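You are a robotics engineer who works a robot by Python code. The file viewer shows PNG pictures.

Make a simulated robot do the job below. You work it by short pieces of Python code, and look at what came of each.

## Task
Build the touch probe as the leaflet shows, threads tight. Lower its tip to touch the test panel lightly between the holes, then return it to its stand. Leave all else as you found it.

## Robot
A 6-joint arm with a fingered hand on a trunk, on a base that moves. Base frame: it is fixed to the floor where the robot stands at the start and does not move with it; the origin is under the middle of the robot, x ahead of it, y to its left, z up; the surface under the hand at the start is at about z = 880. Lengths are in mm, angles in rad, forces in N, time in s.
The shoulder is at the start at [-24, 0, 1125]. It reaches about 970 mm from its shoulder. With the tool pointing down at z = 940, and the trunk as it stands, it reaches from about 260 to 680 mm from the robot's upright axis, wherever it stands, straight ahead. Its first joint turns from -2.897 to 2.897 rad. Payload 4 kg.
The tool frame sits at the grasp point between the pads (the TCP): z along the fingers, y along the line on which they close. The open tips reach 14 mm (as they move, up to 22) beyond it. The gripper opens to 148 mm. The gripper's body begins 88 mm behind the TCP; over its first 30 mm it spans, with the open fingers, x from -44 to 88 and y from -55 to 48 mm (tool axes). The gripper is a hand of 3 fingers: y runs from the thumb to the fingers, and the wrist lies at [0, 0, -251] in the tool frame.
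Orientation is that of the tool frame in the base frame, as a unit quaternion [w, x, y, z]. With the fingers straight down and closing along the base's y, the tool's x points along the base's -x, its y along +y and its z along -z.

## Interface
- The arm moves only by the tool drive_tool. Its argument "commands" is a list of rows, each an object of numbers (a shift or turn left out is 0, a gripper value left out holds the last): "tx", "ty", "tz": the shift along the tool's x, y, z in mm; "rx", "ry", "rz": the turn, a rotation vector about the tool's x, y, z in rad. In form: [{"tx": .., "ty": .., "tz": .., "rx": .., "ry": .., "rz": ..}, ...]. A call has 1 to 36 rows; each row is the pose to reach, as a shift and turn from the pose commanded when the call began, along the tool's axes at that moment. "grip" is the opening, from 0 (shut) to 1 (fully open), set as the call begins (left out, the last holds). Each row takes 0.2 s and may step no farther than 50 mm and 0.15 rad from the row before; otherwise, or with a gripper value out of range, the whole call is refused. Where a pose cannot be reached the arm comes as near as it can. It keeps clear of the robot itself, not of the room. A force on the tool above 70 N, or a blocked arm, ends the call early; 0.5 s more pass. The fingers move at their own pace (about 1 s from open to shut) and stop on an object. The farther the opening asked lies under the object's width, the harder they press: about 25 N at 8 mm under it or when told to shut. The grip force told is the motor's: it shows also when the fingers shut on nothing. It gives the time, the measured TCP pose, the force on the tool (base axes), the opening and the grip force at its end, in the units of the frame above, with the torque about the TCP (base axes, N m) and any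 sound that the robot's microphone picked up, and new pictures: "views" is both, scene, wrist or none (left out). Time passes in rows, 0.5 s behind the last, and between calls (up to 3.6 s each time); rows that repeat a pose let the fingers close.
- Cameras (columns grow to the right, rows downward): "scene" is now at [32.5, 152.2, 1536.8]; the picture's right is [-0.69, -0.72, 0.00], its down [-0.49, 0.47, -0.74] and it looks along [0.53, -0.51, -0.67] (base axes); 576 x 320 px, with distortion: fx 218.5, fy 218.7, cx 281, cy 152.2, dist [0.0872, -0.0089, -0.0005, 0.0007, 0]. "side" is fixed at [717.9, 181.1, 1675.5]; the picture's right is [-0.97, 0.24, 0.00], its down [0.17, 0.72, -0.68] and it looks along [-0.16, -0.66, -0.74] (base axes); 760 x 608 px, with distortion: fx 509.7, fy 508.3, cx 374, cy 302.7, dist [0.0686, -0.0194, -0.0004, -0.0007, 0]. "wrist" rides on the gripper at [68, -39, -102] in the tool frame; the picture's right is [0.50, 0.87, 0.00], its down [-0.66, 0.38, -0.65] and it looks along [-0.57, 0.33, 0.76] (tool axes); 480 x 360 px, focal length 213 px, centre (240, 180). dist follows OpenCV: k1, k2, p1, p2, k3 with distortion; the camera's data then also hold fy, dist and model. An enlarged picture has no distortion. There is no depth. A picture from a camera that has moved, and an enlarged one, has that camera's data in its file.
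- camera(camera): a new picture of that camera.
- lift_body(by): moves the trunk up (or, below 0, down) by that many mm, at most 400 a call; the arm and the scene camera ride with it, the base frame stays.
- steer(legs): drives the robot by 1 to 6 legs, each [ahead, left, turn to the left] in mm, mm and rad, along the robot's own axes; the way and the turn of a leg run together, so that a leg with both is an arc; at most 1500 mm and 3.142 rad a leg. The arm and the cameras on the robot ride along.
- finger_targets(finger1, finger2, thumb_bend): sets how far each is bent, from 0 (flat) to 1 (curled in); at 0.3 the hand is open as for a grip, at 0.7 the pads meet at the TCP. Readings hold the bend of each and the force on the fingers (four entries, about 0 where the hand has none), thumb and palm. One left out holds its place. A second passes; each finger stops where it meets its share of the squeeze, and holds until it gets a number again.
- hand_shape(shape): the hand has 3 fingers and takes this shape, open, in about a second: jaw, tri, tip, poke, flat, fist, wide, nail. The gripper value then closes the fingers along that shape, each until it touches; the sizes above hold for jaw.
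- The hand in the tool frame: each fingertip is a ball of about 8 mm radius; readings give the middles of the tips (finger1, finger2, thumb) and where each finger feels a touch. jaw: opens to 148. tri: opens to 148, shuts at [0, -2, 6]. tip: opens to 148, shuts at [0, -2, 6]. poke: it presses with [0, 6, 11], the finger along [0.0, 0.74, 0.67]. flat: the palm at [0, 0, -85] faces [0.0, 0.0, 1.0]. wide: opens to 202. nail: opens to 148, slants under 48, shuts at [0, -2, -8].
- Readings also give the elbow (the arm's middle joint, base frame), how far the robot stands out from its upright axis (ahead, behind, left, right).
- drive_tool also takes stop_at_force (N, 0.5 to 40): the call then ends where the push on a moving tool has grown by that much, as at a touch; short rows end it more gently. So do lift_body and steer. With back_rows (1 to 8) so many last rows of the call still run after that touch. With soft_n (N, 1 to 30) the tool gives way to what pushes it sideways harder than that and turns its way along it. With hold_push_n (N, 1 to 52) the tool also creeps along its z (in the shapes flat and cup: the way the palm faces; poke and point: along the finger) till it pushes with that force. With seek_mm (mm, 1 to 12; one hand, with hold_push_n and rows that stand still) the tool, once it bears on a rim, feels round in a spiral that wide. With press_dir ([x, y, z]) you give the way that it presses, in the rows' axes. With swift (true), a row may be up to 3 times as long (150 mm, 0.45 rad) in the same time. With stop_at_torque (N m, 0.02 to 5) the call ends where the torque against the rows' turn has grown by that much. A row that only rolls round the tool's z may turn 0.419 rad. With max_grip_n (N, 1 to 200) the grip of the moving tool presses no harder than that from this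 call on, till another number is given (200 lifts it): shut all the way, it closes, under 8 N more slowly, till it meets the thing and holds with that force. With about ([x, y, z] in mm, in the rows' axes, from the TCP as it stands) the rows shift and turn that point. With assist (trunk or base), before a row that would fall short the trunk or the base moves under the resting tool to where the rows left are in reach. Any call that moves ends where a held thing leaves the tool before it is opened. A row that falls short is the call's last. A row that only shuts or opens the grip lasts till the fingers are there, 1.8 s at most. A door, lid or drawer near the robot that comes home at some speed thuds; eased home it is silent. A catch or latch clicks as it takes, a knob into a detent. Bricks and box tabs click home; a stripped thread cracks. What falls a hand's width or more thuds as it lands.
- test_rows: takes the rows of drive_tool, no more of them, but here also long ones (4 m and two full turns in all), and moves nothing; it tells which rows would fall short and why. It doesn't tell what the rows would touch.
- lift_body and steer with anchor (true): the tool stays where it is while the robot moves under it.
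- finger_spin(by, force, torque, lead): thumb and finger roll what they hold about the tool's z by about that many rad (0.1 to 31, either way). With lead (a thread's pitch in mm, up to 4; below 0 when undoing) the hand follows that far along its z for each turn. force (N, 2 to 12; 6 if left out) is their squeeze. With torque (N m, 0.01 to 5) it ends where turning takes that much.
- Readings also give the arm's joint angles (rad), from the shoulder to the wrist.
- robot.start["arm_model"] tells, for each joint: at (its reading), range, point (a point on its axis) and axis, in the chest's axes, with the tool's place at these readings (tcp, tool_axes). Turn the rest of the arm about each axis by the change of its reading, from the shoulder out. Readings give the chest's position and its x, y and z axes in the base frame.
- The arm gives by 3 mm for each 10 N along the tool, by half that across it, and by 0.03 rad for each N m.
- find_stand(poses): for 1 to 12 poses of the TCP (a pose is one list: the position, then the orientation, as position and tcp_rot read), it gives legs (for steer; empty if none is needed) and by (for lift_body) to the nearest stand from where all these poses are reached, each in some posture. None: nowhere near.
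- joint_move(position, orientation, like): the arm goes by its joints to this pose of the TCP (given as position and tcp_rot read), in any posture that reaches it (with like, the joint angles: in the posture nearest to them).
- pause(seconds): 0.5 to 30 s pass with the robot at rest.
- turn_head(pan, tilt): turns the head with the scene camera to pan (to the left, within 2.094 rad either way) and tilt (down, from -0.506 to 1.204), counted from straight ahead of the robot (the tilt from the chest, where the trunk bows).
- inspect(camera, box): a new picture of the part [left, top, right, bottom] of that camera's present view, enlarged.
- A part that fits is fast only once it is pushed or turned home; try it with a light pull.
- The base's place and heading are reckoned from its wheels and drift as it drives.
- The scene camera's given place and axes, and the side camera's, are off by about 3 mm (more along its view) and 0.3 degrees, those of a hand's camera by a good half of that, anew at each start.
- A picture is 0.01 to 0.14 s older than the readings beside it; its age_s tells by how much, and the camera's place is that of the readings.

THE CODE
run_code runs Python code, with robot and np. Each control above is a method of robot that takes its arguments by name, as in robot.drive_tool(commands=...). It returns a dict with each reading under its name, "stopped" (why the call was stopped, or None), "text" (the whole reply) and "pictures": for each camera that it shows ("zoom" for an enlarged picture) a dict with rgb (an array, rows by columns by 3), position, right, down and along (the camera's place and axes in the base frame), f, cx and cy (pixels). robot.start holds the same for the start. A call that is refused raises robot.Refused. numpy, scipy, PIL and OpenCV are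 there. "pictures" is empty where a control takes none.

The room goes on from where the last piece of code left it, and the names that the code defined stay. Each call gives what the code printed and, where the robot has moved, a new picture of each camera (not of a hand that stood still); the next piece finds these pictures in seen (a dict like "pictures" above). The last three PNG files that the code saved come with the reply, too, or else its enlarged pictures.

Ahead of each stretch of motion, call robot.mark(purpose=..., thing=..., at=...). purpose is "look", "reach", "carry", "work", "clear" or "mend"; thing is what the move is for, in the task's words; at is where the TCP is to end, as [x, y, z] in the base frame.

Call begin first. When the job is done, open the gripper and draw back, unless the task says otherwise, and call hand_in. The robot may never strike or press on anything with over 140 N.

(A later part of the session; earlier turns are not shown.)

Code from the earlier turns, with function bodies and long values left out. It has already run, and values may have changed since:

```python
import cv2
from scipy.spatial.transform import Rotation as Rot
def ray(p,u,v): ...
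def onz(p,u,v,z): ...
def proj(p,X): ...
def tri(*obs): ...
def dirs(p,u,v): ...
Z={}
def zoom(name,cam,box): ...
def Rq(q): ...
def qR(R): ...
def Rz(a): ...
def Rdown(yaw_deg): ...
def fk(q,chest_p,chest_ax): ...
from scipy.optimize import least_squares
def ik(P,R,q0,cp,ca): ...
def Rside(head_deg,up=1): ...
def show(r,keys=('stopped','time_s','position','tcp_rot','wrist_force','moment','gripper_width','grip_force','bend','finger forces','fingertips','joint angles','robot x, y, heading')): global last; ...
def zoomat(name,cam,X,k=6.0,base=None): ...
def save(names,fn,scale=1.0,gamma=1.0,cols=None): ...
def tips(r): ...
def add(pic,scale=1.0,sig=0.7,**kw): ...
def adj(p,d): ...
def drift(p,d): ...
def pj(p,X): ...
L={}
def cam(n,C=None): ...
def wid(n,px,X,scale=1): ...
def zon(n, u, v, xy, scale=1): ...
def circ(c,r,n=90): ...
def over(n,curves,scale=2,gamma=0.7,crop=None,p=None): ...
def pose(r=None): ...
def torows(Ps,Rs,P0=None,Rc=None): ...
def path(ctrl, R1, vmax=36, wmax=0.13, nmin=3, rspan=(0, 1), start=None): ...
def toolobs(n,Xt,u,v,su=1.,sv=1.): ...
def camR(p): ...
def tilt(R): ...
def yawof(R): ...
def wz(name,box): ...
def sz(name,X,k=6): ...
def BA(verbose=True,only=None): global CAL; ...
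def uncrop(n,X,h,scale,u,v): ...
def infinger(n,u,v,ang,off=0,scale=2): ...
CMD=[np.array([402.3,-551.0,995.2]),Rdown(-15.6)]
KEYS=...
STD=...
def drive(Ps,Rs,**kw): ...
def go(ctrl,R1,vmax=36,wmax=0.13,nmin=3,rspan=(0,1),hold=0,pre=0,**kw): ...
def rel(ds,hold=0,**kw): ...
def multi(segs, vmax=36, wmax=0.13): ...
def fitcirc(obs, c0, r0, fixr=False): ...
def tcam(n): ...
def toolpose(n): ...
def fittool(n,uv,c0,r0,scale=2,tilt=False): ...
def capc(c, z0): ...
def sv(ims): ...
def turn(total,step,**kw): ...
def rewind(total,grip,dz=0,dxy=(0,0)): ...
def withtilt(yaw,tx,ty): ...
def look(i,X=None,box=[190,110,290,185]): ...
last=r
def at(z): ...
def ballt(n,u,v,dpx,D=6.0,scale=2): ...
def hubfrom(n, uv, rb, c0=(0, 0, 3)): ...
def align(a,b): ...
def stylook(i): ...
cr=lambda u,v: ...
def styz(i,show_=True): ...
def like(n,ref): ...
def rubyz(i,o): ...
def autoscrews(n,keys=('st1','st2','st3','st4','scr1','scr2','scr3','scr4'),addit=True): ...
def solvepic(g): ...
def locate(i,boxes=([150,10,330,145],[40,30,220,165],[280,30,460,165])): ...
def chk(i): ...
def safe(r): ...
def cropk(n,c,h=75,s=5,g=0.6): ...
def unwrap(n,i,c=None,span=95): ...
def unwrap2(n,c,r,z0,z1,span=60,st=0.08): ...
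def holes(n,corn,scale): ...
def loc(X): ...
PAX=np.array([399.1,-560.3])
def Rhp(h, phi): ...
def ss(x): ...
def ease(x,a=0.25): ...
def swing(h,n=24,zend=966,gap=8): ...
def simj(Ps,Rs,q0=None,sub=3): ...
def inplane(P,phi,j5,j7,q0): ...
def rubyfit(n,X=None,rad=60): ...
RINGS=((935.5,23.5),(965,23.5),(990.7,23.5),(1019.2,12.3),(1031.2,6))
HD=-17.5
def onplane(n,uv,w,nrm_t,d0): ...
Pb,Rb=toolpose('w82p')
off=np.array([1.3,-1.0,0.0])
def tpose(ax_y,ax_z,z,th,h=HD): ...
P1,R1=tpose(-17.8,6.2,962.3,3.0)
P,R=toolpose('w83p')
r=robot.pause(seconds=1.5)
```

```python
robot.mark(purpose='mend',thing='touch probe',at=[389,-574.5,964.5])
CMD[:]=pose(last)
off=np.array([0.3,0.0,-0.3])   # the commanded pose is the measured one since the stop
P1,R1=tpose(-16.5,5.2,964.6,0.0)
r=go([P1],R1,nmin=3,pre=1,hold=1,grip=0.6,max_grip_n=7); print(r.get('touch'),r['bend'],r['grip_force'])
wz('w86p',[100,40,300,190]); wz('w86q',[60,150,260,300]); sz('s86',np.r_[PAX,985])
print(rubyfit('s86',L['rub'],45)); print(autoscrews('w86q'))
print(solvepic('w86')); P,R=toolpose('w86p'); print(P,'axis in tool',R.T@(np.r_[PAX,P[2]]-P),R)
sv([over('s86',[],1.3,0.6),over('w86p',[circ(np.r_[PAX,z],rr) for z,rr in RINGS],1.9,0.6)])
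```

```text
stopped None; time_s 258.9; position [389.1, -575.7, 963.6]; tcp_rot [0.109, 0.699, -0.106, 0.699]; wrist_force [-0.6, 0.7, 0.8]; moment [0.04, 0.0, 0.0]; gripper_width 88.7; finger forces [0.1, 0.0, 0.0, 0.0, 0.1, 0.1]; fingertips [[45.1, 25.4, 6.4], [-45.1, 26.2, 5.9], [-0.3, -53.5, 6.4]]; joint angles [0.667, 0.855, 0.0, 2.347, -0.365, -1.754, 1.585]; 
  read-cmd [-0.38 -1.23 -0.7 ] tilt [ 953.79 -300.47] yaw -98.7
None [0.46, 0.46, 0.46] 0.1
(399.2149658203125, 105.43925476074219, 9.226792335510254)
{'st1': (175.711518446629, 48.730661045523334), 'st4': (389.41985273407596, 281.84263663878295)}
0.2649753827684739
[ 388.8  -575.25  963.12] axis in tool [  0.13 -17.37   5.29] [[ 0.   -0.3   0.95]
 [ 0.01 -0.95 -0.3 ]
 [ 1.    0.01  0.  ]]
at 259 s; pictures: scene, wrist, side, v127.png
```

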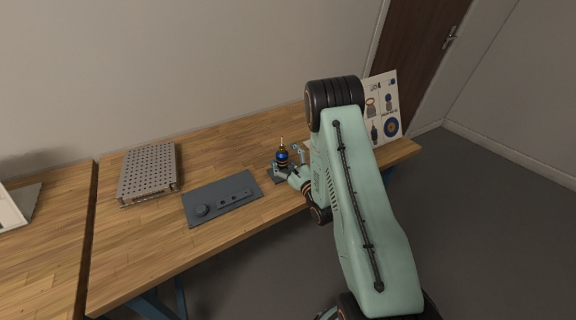

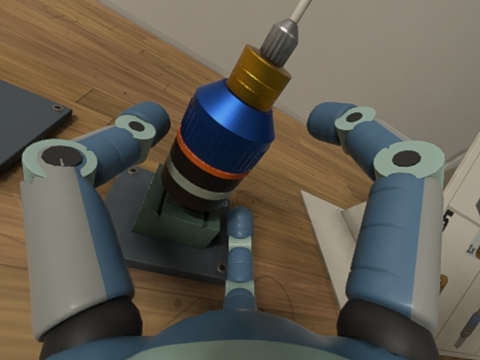

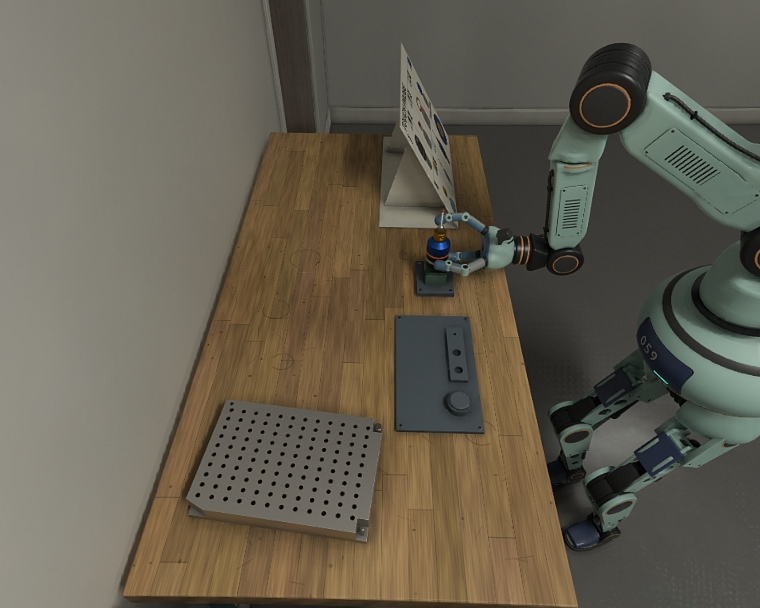

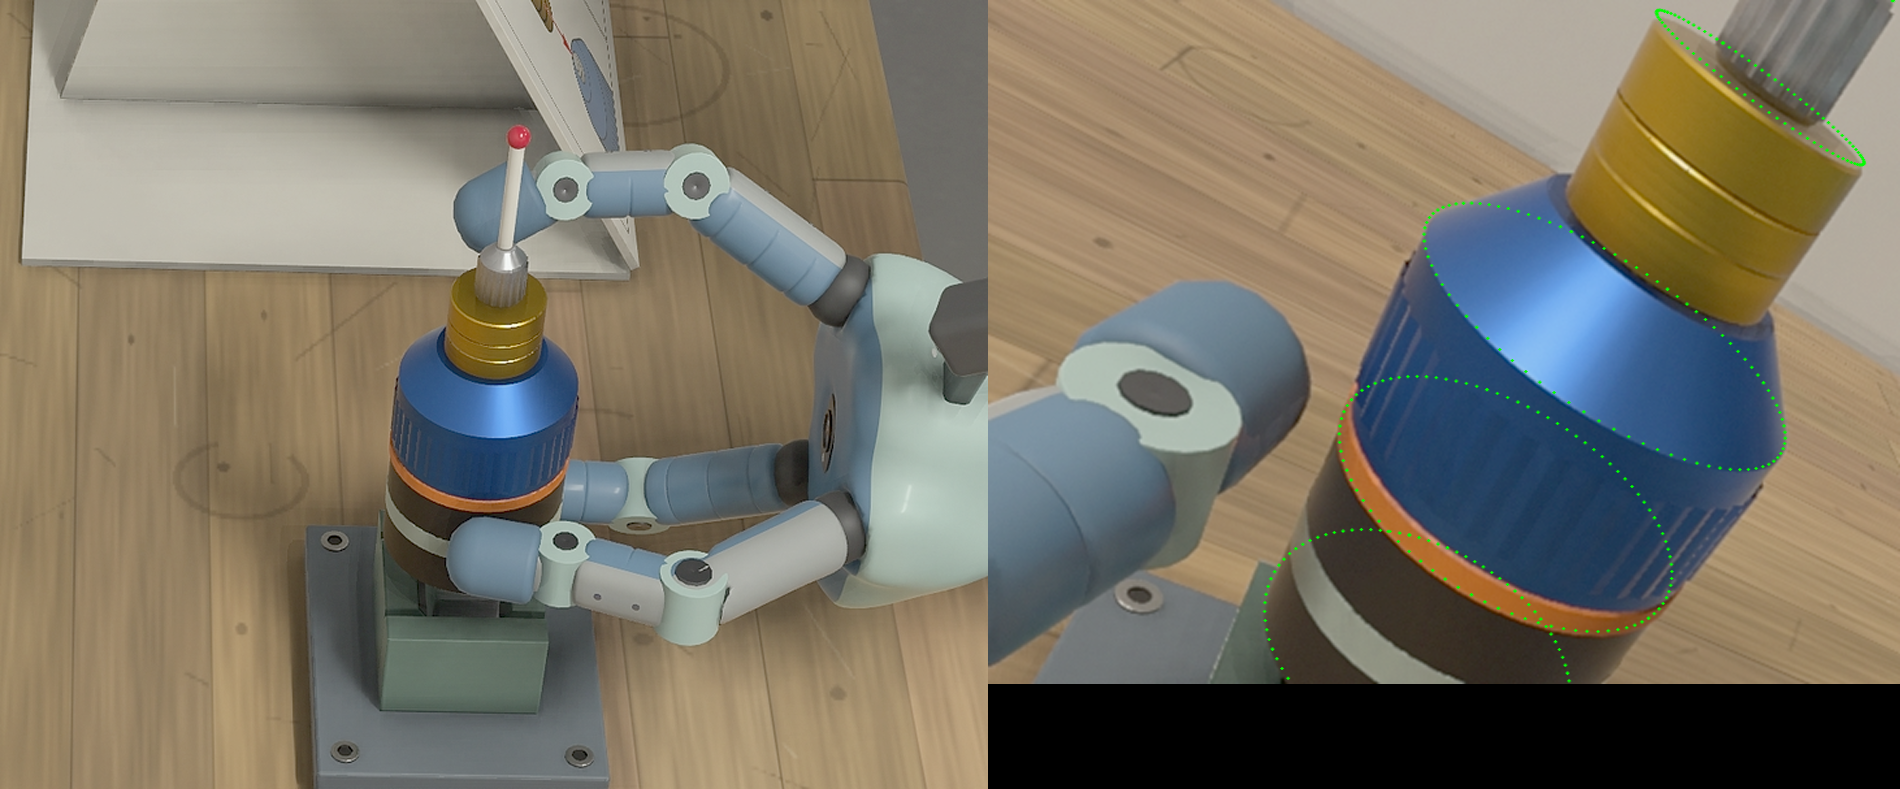

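```python
def hs(r): print('t',r['time_s'],'w',r['gripper_width'],'F',r['finger forces'][:2],r['finger forces'][4],'tips',r['fingertips'],'touch',r.get('touch'),'f',r.get('mean force',r['wrist_force']),'m',r['moment'],r['stopped'])
robot.mark(purpose='reach',thing='touch probe',at=[389,-574.5,964.5])
Rg=CMD[1]
r=rel([Rg@np.array([1.2,-0.8,-0.6])],hold=3,grip=0.135,max_grip_n=7); hs(r)
for k in range(2):
    r=robot.drive_tool(commands=[{}]*3); last=r; hs(r)
    if r['finger forces'][4]>5: break
wz('w87p',[100,40,300,190]); wz('w87q',[60,150,260,300]); sz('s87',np.r_[PAX,985])
print(rubyfit('s87',L['rub'],45))
sv([over('s87',[],1.3,0.6),over('w87p',[],1.9,0.6)])
```

```text
stopped None; time_s 260.2; position [390.0, -574.0, 964.2]; tcp_rot [0.11, 0.699, -0.107, 0.699]; wrist_force [-0.2, -0.4, 0.7]; mean force [0.01, -0.05, 0.0]; moment [0.02, -0.03, 0.07]; gripper_width 56.2; finger forces [2.7, 2.4, 0.0, 0.0, 4.6, 0.0]; fingertips [[18.5, 12.6, 4.5], [-20.4, 12.9, 4.4], [0.1, -45.9, 5.7]]; joint angles [0.665, 0.852, 0.0, 2.347, -0.361, -1.752, 1.587]; 
  read-cmd [ 0.85 -0.47 -1.3 ] tilt [ 952.95 -303.14] yaw -98.8
t 260.2 w 56.2 F [2.7, 2.4] 4.6 tips [[18.5, 12.6, 4.5], [-20.4, 12.9, 4.4], [0.1, -45.9, 5.7]] touch [[19.1, 5.7, 3.5], [-20.7, 6.5, 3.9], [-0.4, -40.5, 5.4]] f [0.01, -0.05, 0.0] m [0.02, -0.03, 0.07] None
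t 261.3 w 53.9 F [4.3, 3.8] 7.9 tips [[16.6, 13.2, 3.7], [-17.2, 13.3, 3.7], [1.1, -44.6, 5.8]] touch [[17.7, 6.7, 3.8], [-17.3, 6.8, 3.8], [0.5, -39.6, 5.0]] f [0.37, -0.34, 0.0] m [-0.02, 0.05, 0.05] None
(412.5882263183594, 106.0, 9.255876541137695)
at 261 s; pictures: scene, wrist, side, v128.png
```

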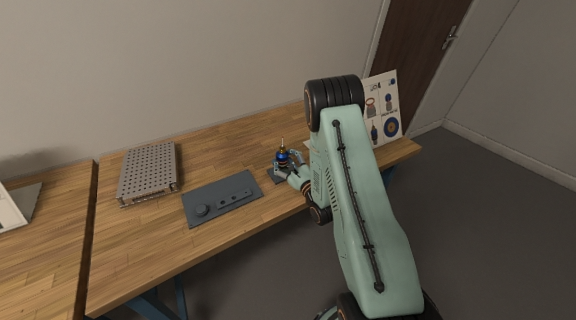

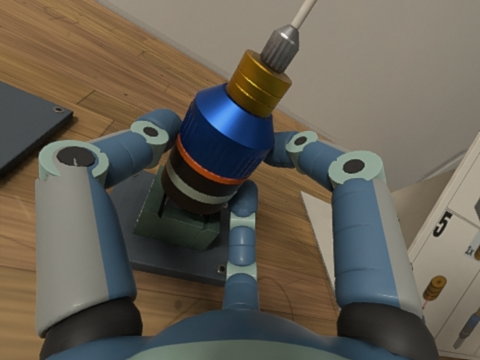

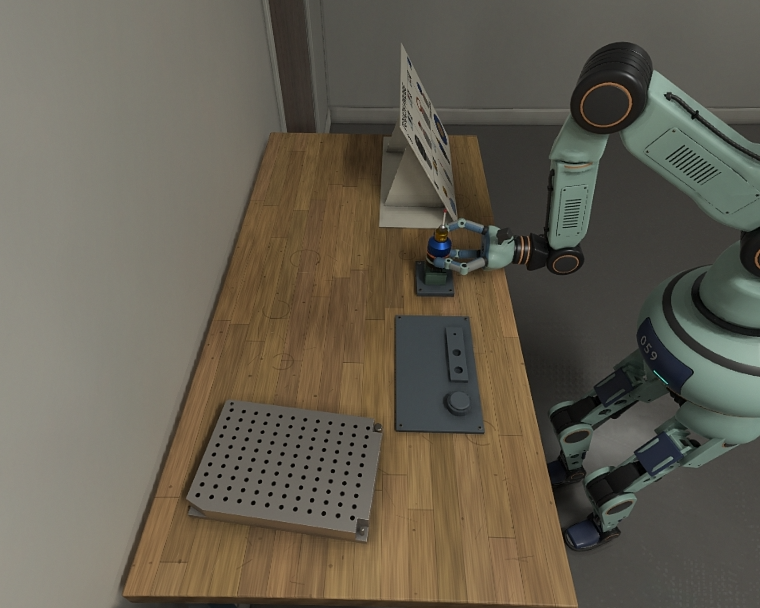

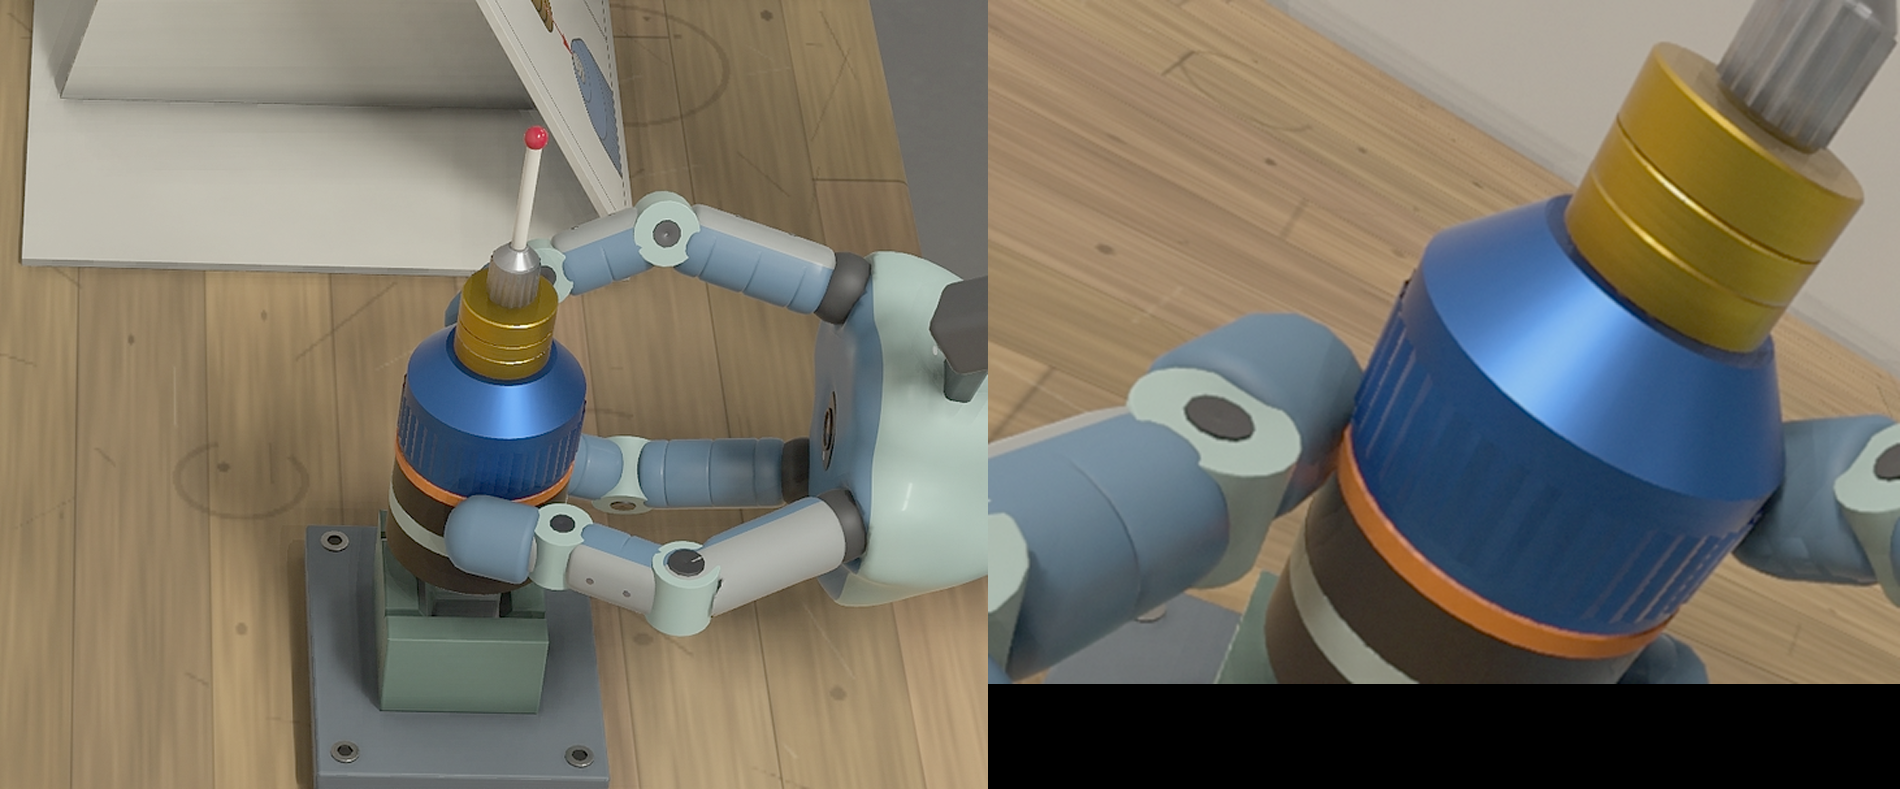

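```python
r=rel([Rg@np.array([0,-0.5,1.0]),Rg@np.array([0,-1.0,2.0])],hold=3,max_grip_n=17); hs(r)
r=robot.drive_tool(commands=[{}]*4); last=r; hs(r)
wz('w88p',[100,40,300,190]); wz('w88q',[60,150,260,300]); sz('s88',np.r_[PAX,985])
print(rubyfit('s88',L['rub'],45))
sv([over('s88',[],1.3,0.6),over('w88p',[],1.9,0.6)])
```

```text
stopped None; time_s 262.5; position [391.5, -573.5, 964.3]; tcp_rot [0.109, 0.699, -0.105, 0.699]; wrist_force [0.5, -1.7, -0.1]; mean force [-0.14, -1.89, 0.1]; moment [-0.04, 0.02, 0.08]; gripper_width 50.5; finger forces [8.8, 9.1, 0.1, 0.1, 16.8, 0.0]; fingertips [[9.4, 11.0, 2.5], [-9.1, 12.5, 1.1], [-0.1, -44.3, 5.7]]; joint angles [0.661, 0.848, 0.0, 2.346, -0.36, -1.747, 1.587]; 
  read-cmd [ 0.14 -0.32 -1.2 ] tilt [ 954.21 -299.14] yaw -98.7
t 262.5 w 50.5 F [8.8, 9.1] 16.8 tips [[9.4, 11.0, 2.5], [-9.1, 12.5, 1.1], [-0.1, -44.3, 5.7]] touch [[9.5, 6.4, 2.1], [-8.6, 7.1, 1.3], [-0.6, -40.4, 5.7]] f [-0.14, -1.89, 0.1] m [-0.04, 0.02, 0.08] None
t 263.4 w 50.6 F [8.9, 9.3] 17.2 tips [[9.4, 11.0, 2.5], [-8.4, 11.4, 1.2], [-0.1, -44.3, 5.7]] touch [[9.4, 6.8, 1.1], [-7.8, 7.1, 1.8], [-0.6, -39.8, 5.2]] f [0.5, -2.25, -0.08] m [-0.06, 0.02, 0.08] None
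(407.34210205078125, 107.5526351928711, 9.306365013122559)
at 263 s; pictures: scene, wrist, side, v129.png
```

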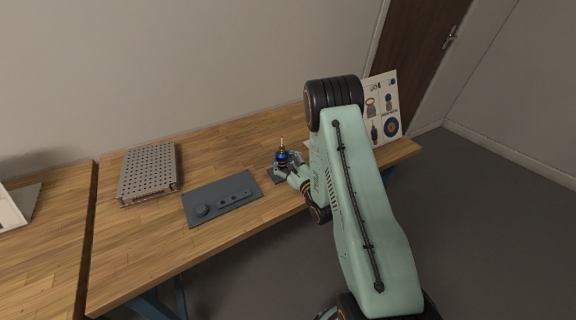

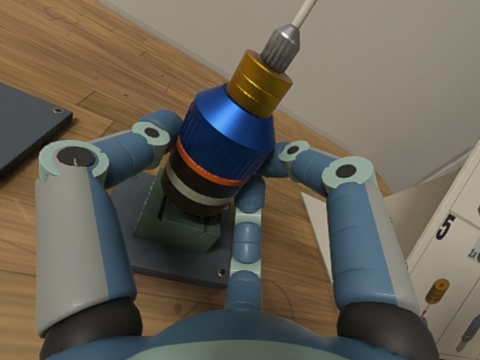

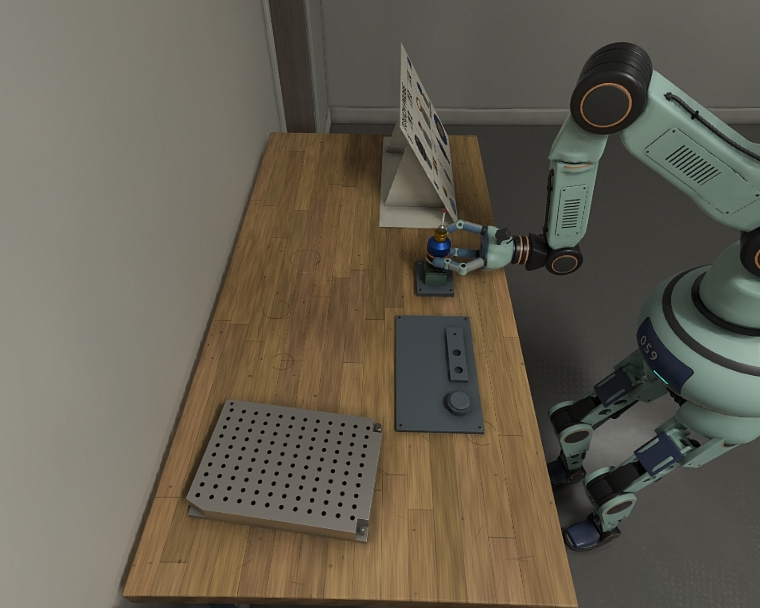

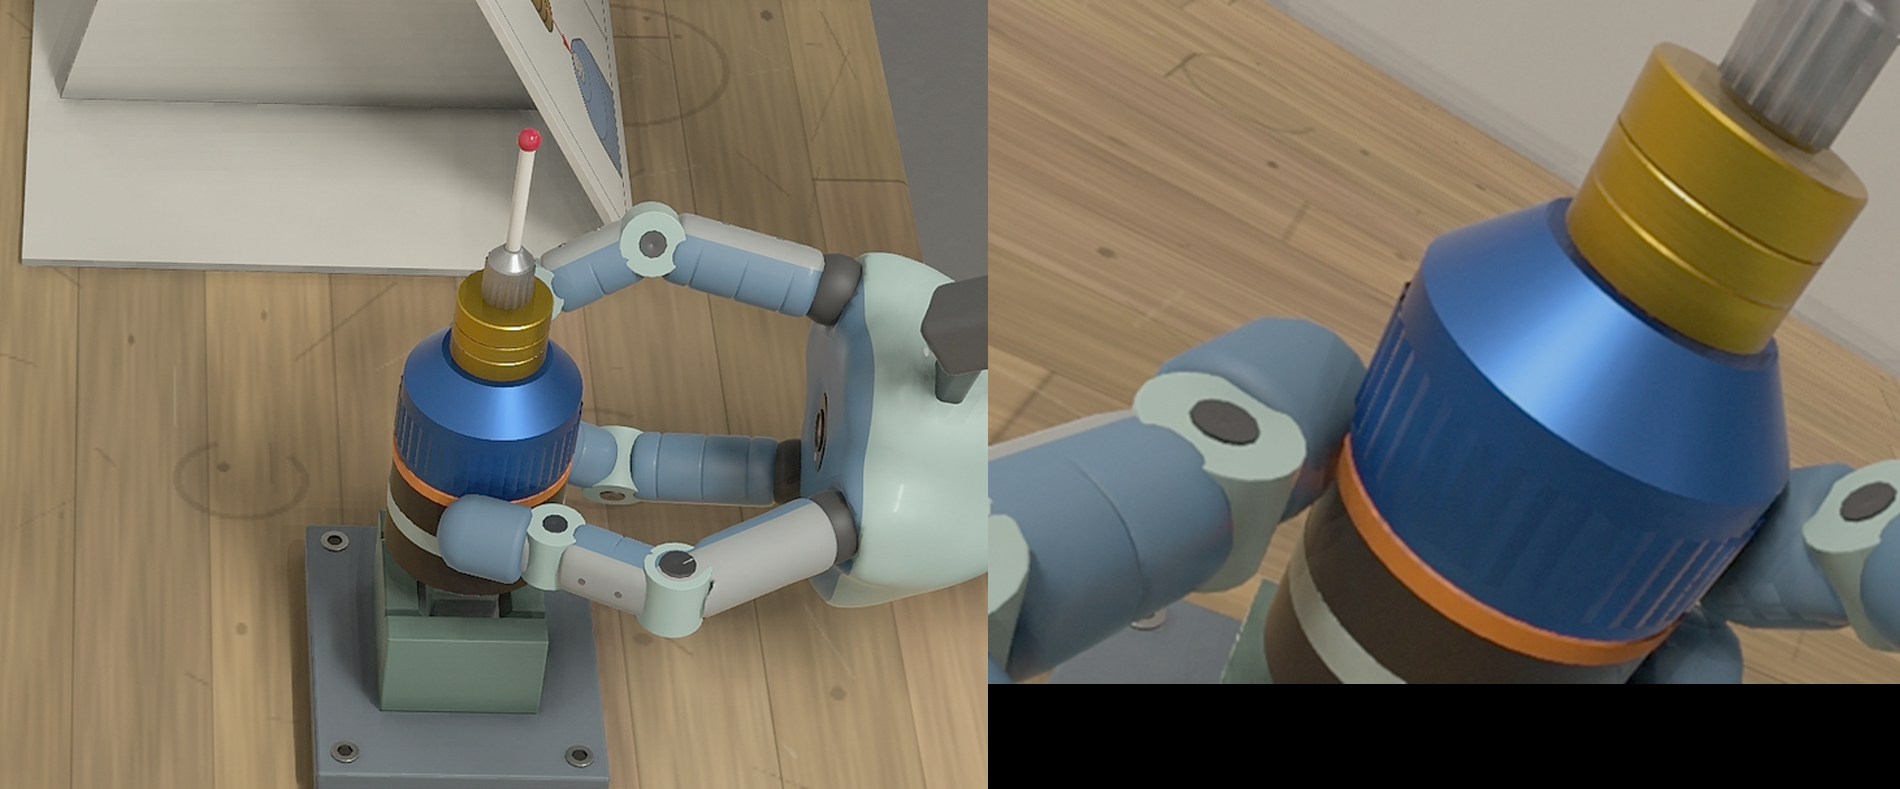

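```python
GRASP=[CMD[0].copy(),CMD[1].copy()]; GREAD=pose(last)
robot.mark(purpose='carry',thing='touch probe',at=[672,-215,1045])
AXC=CMD[0]+CMD[1]@np.array([0,-16.5,3.5])
def about_axis(dz,deg,dxy=(0,0)):
    Q=Rz(np.radians(deg)); return AXC+Q@(GRASP[0]-AXC)+np.r_[dxy,dz],Q@GRASP[1]
W=[about_axis(z,a,(0,-0.35*a)) for z,a in((0.8,0.8),(3,1.6),(7,2),(11,2),(14,2),(14,2),(14,2))]
r=drive([w[0] for w in W],[w[1] for w in W]); hs(r)
wz('w89p',[100,40,300,190]); wz('w89q',[60,150,260,300]); sz('s89',np.r_[PAX,985])
print(rubyfit('s89',L['rub']+[0,0,14],40), pj(cam('s89'),L['rub']+[0,0,14]))
sv([over('w88p',[],1.9,0.6),over('w89p',[],1.9,0.6)]); sv([over('s89',[],1.5,0.6)])
```

```text
stopped None; time_s 264.9; position [392.2, -574.7, 978.9]; tcp_rot [0.102, 0.701, -0.095, 0.699]; wrist_force [-1.1, -0.7, -3.5]; mean force [-0.42, -0.9, -3.72]; moment [-0.09, 0.06, 0.0]; gripper_width 51.0; finger forces [8.4, 8.7, 0.0, 0.0, 17.4, 0.0]; fingertips [[7.5, 13.0, 0.7], [-8.3, 12.0, -0.2], [-0.1, -44.3, 5.7]]; joint angles [0.686, 0.805, 0.0, 2.356, -0.408, -1.712, 1.59]; 
  read-cmd [ 0.33 -0.54 -0.6 ] tilt [ 961.16 -275.97] yaw -114.0
t 264.9 w 51.0 F [8.4, 8.7] 17.4 tips [[7.5, 13.0, 0.7], [-8.3, 12.0, -0.2], [-0.1, -44.3, 5.7]] touch [[7.7, 5.5, 0.7], [-6.8, 8.1, 0.9], [-0.1, -39.5, 5.5]] f [-0.42, -0.9, -3.72] m [-0.09, 0.06, 0.0] None
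(415.1228942871094, 78.3296127319336, 9.211040496826172) [401.89  70.65]
at 265 s; pictures: scene, wrist, side, v130.png, v131.png
```

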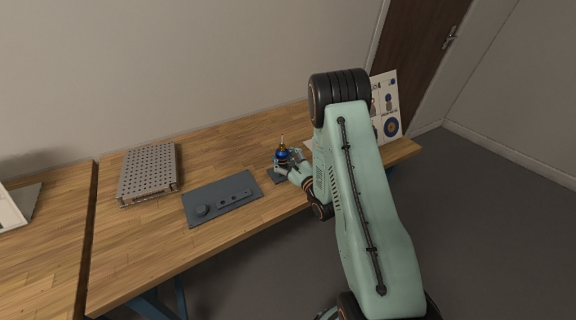

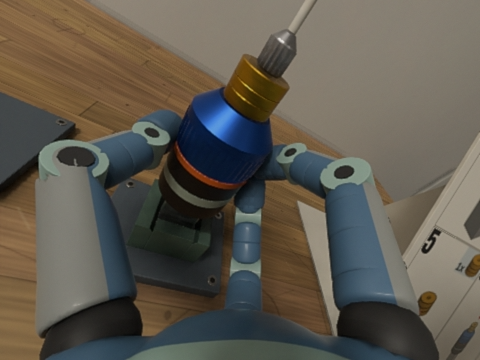

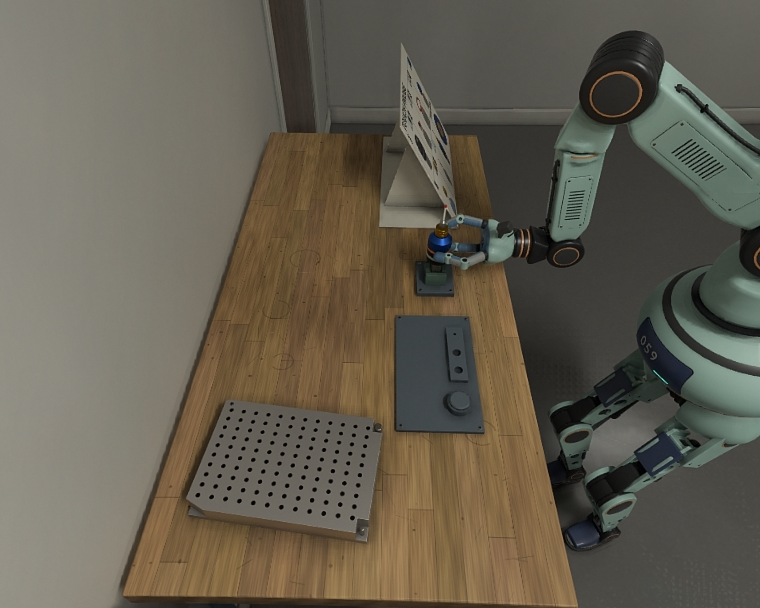

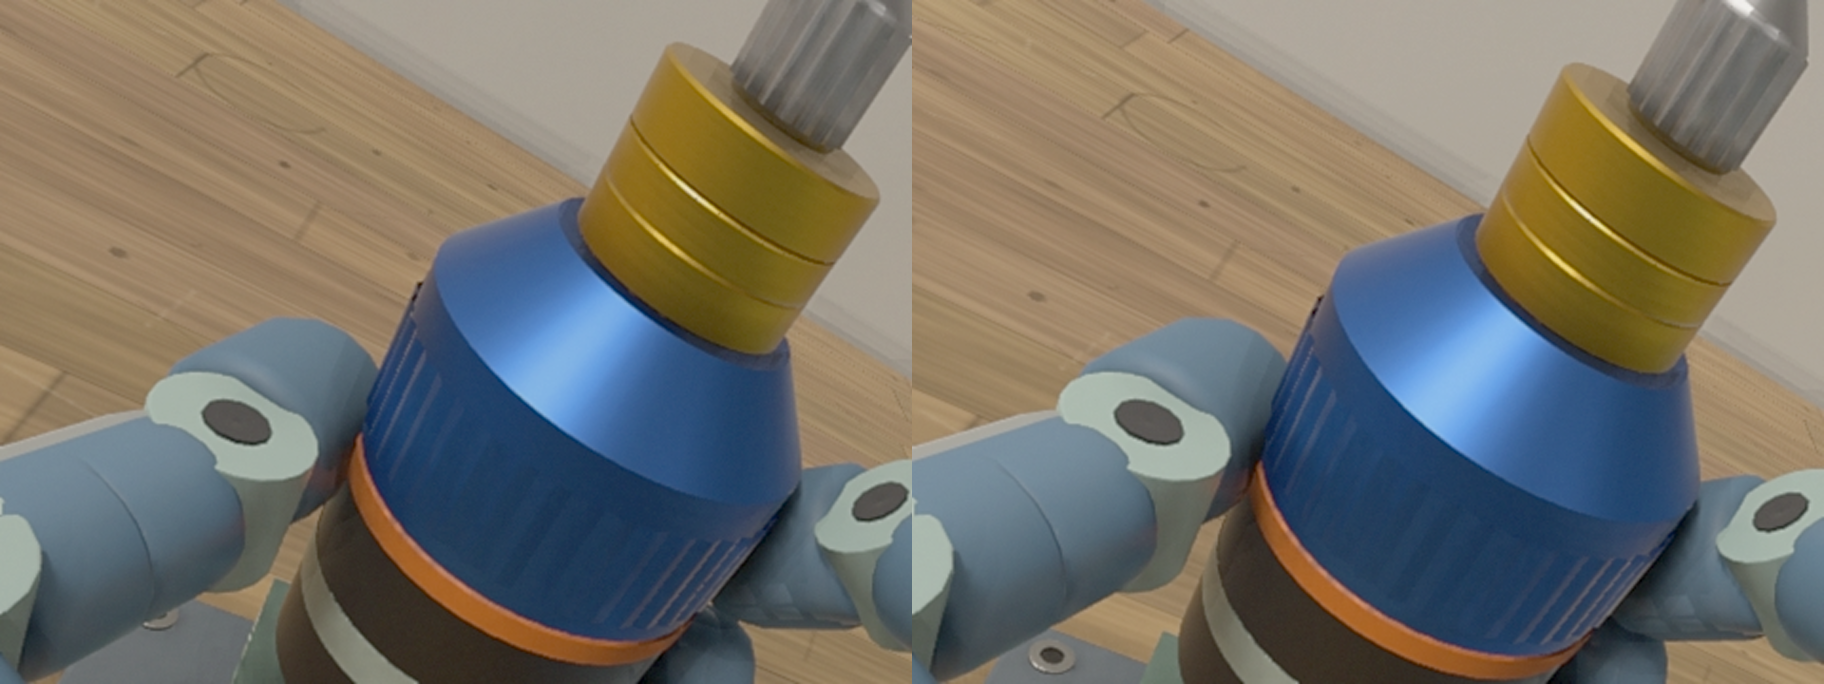

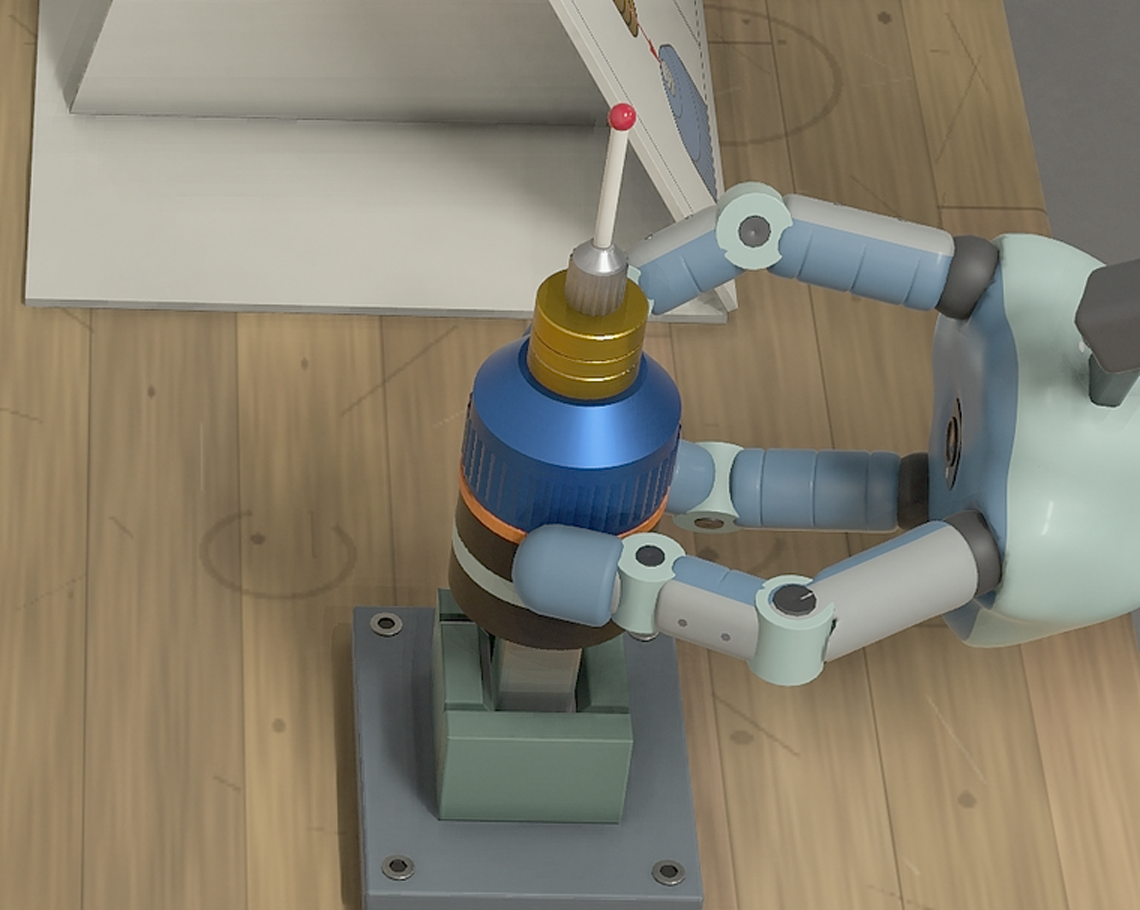

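```python
W=[about_axis(z,2,(0,-0.9)) for z in(16,20,23,24,24,24,24,24,24)]
r=drive([w[0] for w in W],[w[1] for w in W]); hs(r)
wz('w90p',[100,40,300,190]); wz('w90q',[60,150,260,300]); sz('s90',np.r_[PAX,985])
print(rubyfit('s90',L['rub']+[0,0,24],40), pj(cam('s90'),L['rub']+[0,0,24]))
sv([over('w89p',[],1.9,0.6),over('w90p',[],1.9,0.6)]); sv([over('s90',[],1.5,0.6)])
```

```text
stopped None; time_s 266.8; position [392.6, -574.9, 988.8]; tcp_rot [0.103, 0.702, -0.095, 0.699]; wrist_force [-0.8, -0.8, -3.4]; mean force [-0.52, -0.3, -3.63]; moment [-0.11, 0.04, 0.0]; gripper_width 50.9; finger forces [8.5, 8.6, 0.0, 0.1, 17.8, 0.0]; fingertips [[7.5, 13.0, 0.7], [-8.3, 12.0, -0.2], [-0.1, -44.3, 5.7]]; joint angles [0.689, 0.773, 0.0, 2.37, -0.41, -1.696, 1.597]; 
  read-cmd [ 0.73 -0.54 -0.7 ] tilt [ 960.83 -277.13] yaw -118.6
t 266.8 w 50.9 F [8.5, 8.6] 17.8 tips [[7.5, 13.0, 0.7], [-8.3, 12.0, -0.2], [-0.1, -44.3, 5.7]] touch [[7.0, 5.5, -0.3], [-6.9, 6.9, 0.6], [-0.1, -39.9, 4.7]] f [-0.52, -0.3, -3.63] m [-0.11, 0.04, 0.0] None
(421.0, 34.61538314819336, 26.120271682739258) [405.09  44.89]
at 267 s; pictures: scene, wrist, side, v132.png, v133.png
```

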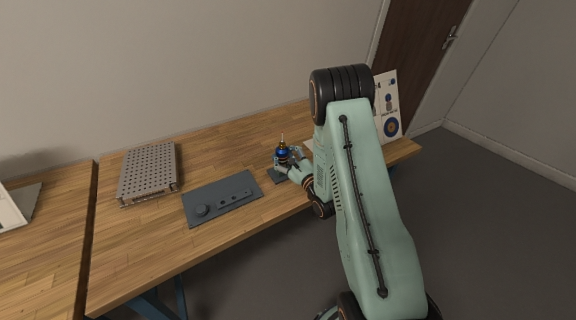

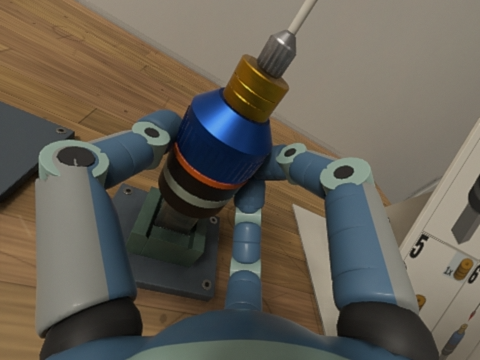

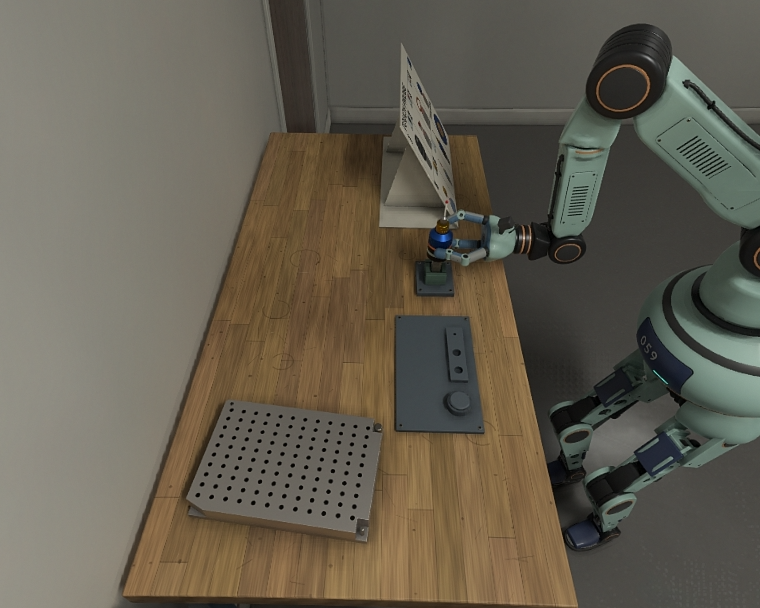

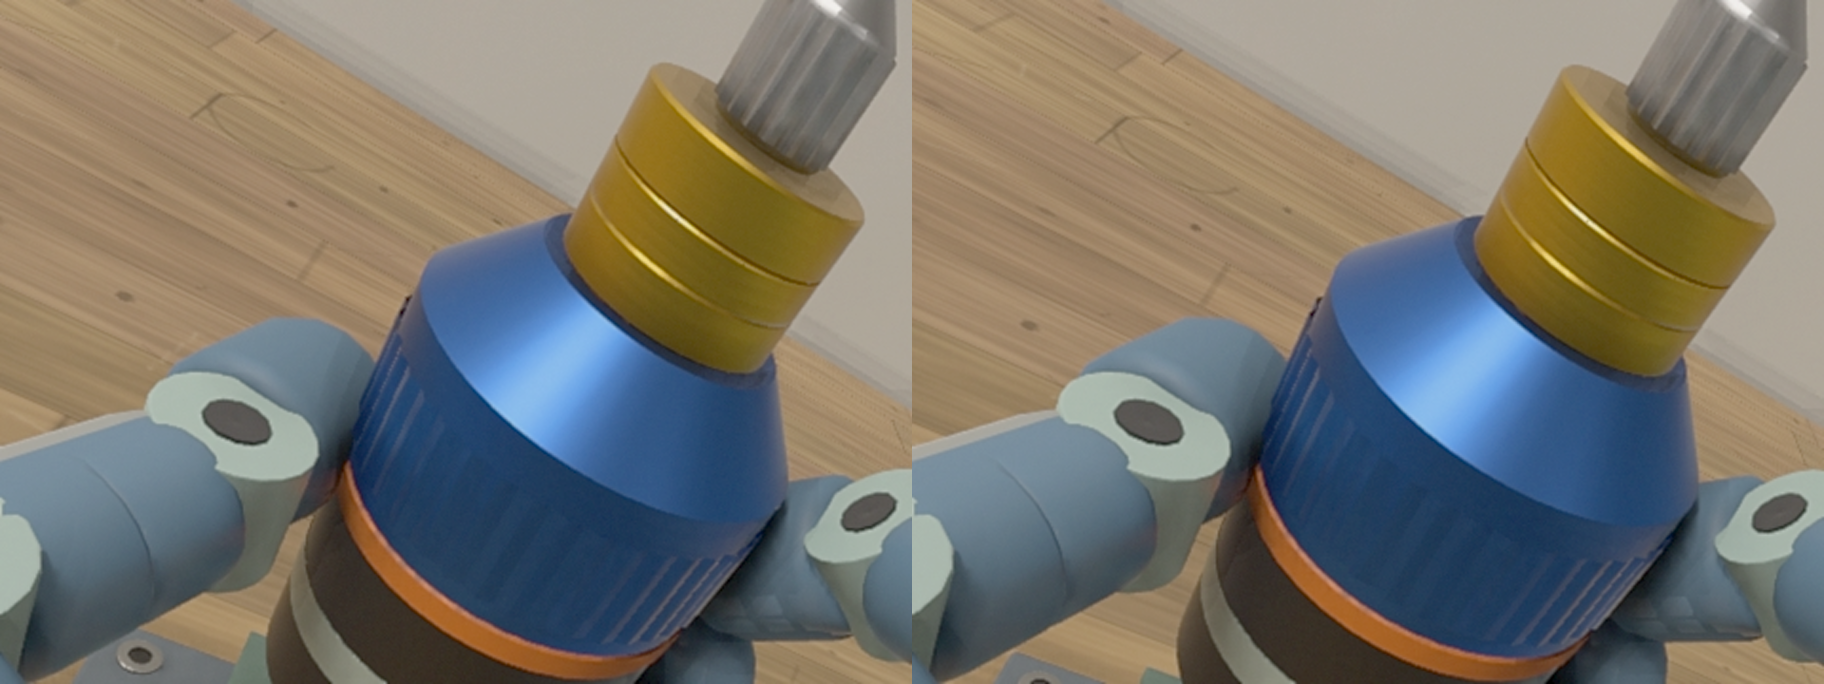

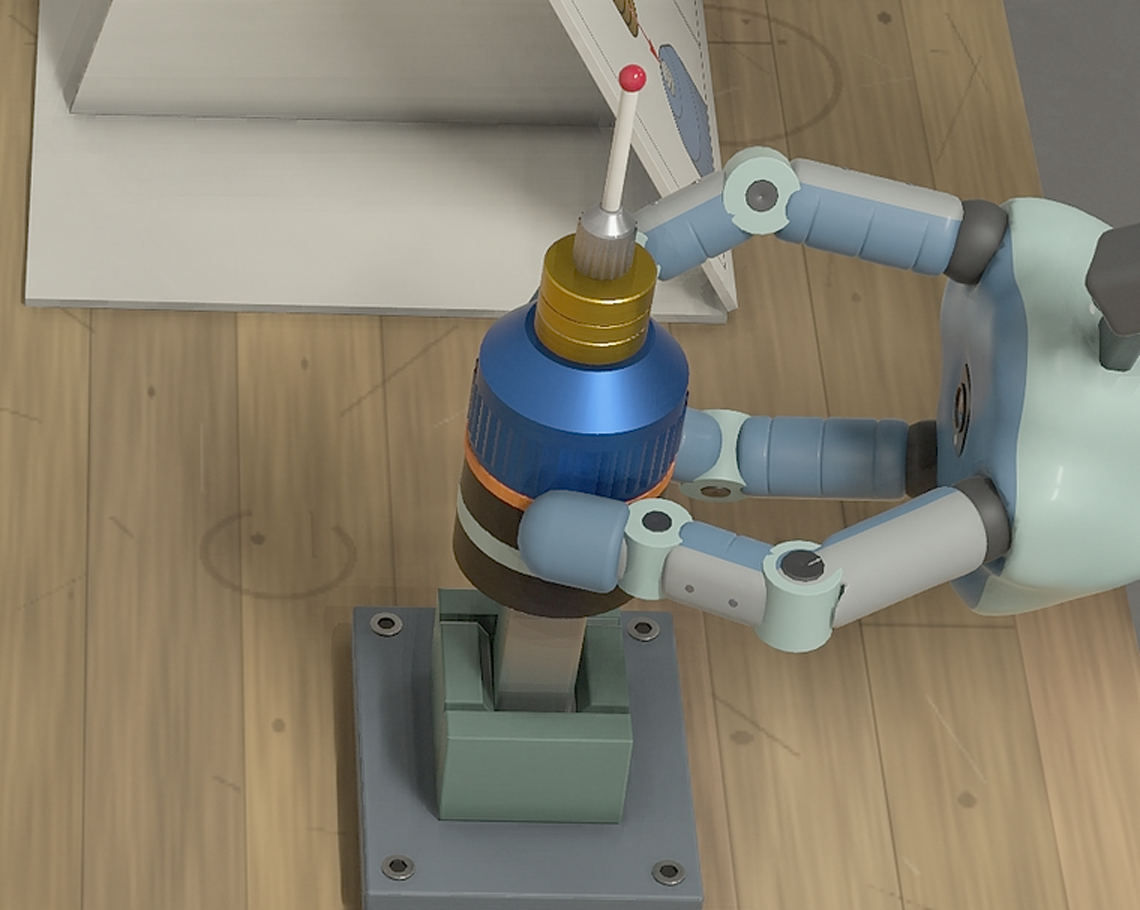

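```python
def frame(u):
    u=u/np.linalg.norm(u); a=np.cross(u,[0.3,0.9,0.1]); a/=np.linalg.norm(a); return u,a,np.cross(u,a)
ARCS=[(965.0,23.5,'near'),(968.7,23.6,'near'),(990.7,23.4,'near'),(1019.2,12.3,'far'),(935.5,23.3,'near')]
SILS=[(1003,1018,12.3,12.3),(992,1000,22.3,15.1),(1022,1030,6.3,6.3),(1037,1064,2,2),(938,963,23.3,23.3)]
def model_pts(c,u,pos):
    u,a,b=frame(u); out=[]
    for s,r,w in ARCS:
        C=c+u*(s-965); v=pos-C; a0=np.arctan2(v@b,v@a)+(np.pi if w=='far' else 0)
        t=a0+np.radians(np.linspace(-62,62,25) if w=='near' else np.r_[np.linspace(-85,-45,5),np.linspace(45,85,5)])
        for x in t: out.append((C+r*(np.cos(x)*a+np.sin(x)*b),-np.sin(x)*a+np.cos(x)*b))
    for s0,s1,r0,r1 in SILS:
        k=(r1-r0)/(s1-s0)
        for s in np.linspace(s0,s1,8):
            r=r0+k*(s-s0); C=c+u*(s-965); v=pos-C; h=v@u; D=np.hypot(v@a,v@b); a0=np.arctan2(v@b,v@a); cs=(r+k*h)/D
            for sg in(-1,1):
                x=a0+sg*np.arccos(np.clip(cs,-1,1)); e=np.cos(x)*a+np.sin(x)*b; out.append((C+r*e,u+k*e))
    return np.array([o[0] for o in out]),np.array([o[1] for o in out])
def fitprobe(pics,c,u,rubs=(),srch=(3,2,1.2,0.8,0.8)):
    c=np.array(c,float); u=np.array(u,float); u/=np.linalg.norm(u)
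    IM={n:cv2.GaussianBlur(cv2.cvtColor(Z[n]['rgb'],cv2.COLOR_RGB2LAB).astype(np.float32)*np.float32([0.6,1.5,1.5]),(0,0),0.9) for n,p in pics}
    for w in srch:
        ob=[]
        for n,p in pics:
            X,T=model_pts(c,u,p['position']); q=pj(p,X); t=pj(p,X+0.1*T)-q; t/=np.linalg.norm(t,axis=1)[:,None]; N=np.c_[-t[:,1],t[:,0]]
            sc=p['f']/((X-p['position'])@p['along']); d=np.linspace(-1,1,41)[None]*(w*sc)[:,None]
            S_=lambda dd: cv2.remap(IM[n],(q[:,:1]+N[:,:1]*dd-0.5).astype(np.float32),(q[:,1:]+N[:,1:]*dd-0.5).astype(np.float32),cv2.INTER_LINEAR)
            g=np.linalg.norm(S_(d+0.7)-S_(d-0.7),axis=2); i=g.argmax(1); H,W=IM[n].shape[:2]; m=w*sc+3
            ok=(g.max(1)>4)&(i>0)&(i<40)&(q[:,0]>m)&(q[:,0]<W-m)&(q[:,1]>m)&(q[:,1]<H-m)
            ob.append((p,ok,N,(q*N).sum(1)+d[np.arange(len(i)),i],sc))
        _,a,b=frame(u)
        def f(x):
            c2=c+x[:3]; u2=u+(x[3]*a+x[4]*b)/100; u2/=np.linalg.norm(u2); o=[]
            for p,ok,N,e,sc in ob:
                X,_=model_pts(c2,u2,p['position']); o.append((((pj(p,X)*N).sum(1)-e)/sc)[ok])
            for p,uv in rubs:
                X=c2+u2*104.6; o.append(3*(pj(p,X)-uv[:2])/(p['f']/((X-p['position'])@p['along'])))
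            return np.concatenate(o)
        s=least_squares(f,np.zeros(5),loss='cauchy',f_scale=0.25); c=c+s.x[:3]; u=u+(s.x[3]*a+s.x[4]*b)/100; u/=np.linalg.norm(u)
    print('fit n',len(s.fun),'median',round(float(np.median(np.abs(s.fun))),2))
    return c,u
def inhand(n,c,u):
    P,R=toolpose(n); return R.T@(c-P),R.T@u
def showfit(n,c,u,scale=1.9,p=None):
    p=p or cam(n); return over(n,[model_pts(c,u,p['position'])[0]],scale,0.6,p=p)
np.set_printoptions(precision=3,suppress=True,linewidth=150)
c,u=fitprobe([(n,cam(n)) for n in('w80p','w80q')],np.r_[PAX,965],[0,0,1]); print('check upright',c,u)
print(autoscrews('w90q'),solvepic('w90'),toolpose('w90p')[0])
c,u=fitprobe([(n,cam(n)) for n in('w90p','w90q')],np.r_[PAX+[-2.5,0],987],[-0.02,0,1]); print('wrist',c,u,inhand('w90p',c,u))
c2,u2=fitprobe([('s90',cam('s90'))]+[(n,cam(n)) for n in('w90p','w90q')],c,u); print('both',c2,u2,inhand('w90p',c2,u2))
sv([showfit('w90p',c2,u2),showfit('s90',c2,u2,1.3)])
```

```text
fit n 199 median 0.13
check upright [ 399.411 -560.462  964.721] [ 0.01  -0.006  1.   ]
{'st1': (163.92645668437413, 97.2819152575209), 'st3': (368.55456328611047, 168.13461938545504), 'st4': (352.8913539338597, 322.7986432605178)} 0.7347256633209062 [ 391.457 -575.141  988.529]
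fit n 208 median 0.13
wrist [ 397.111 -559.172  986.638] [-0.021  0.008  1.   ] (array([ -1.686, -16.931,   1.011]), array([ 1.   ,  0.01 , -0.024]))
fit n 364 median 0.18
both [ 396.941 -559.068  986.936] [-0.025  0.008  1.   ] (array([ -1.388, -16.981,   0.818]), array([ 1.   ,  0.011, -0.029]))
at 267 s; pictures: v134.png
```

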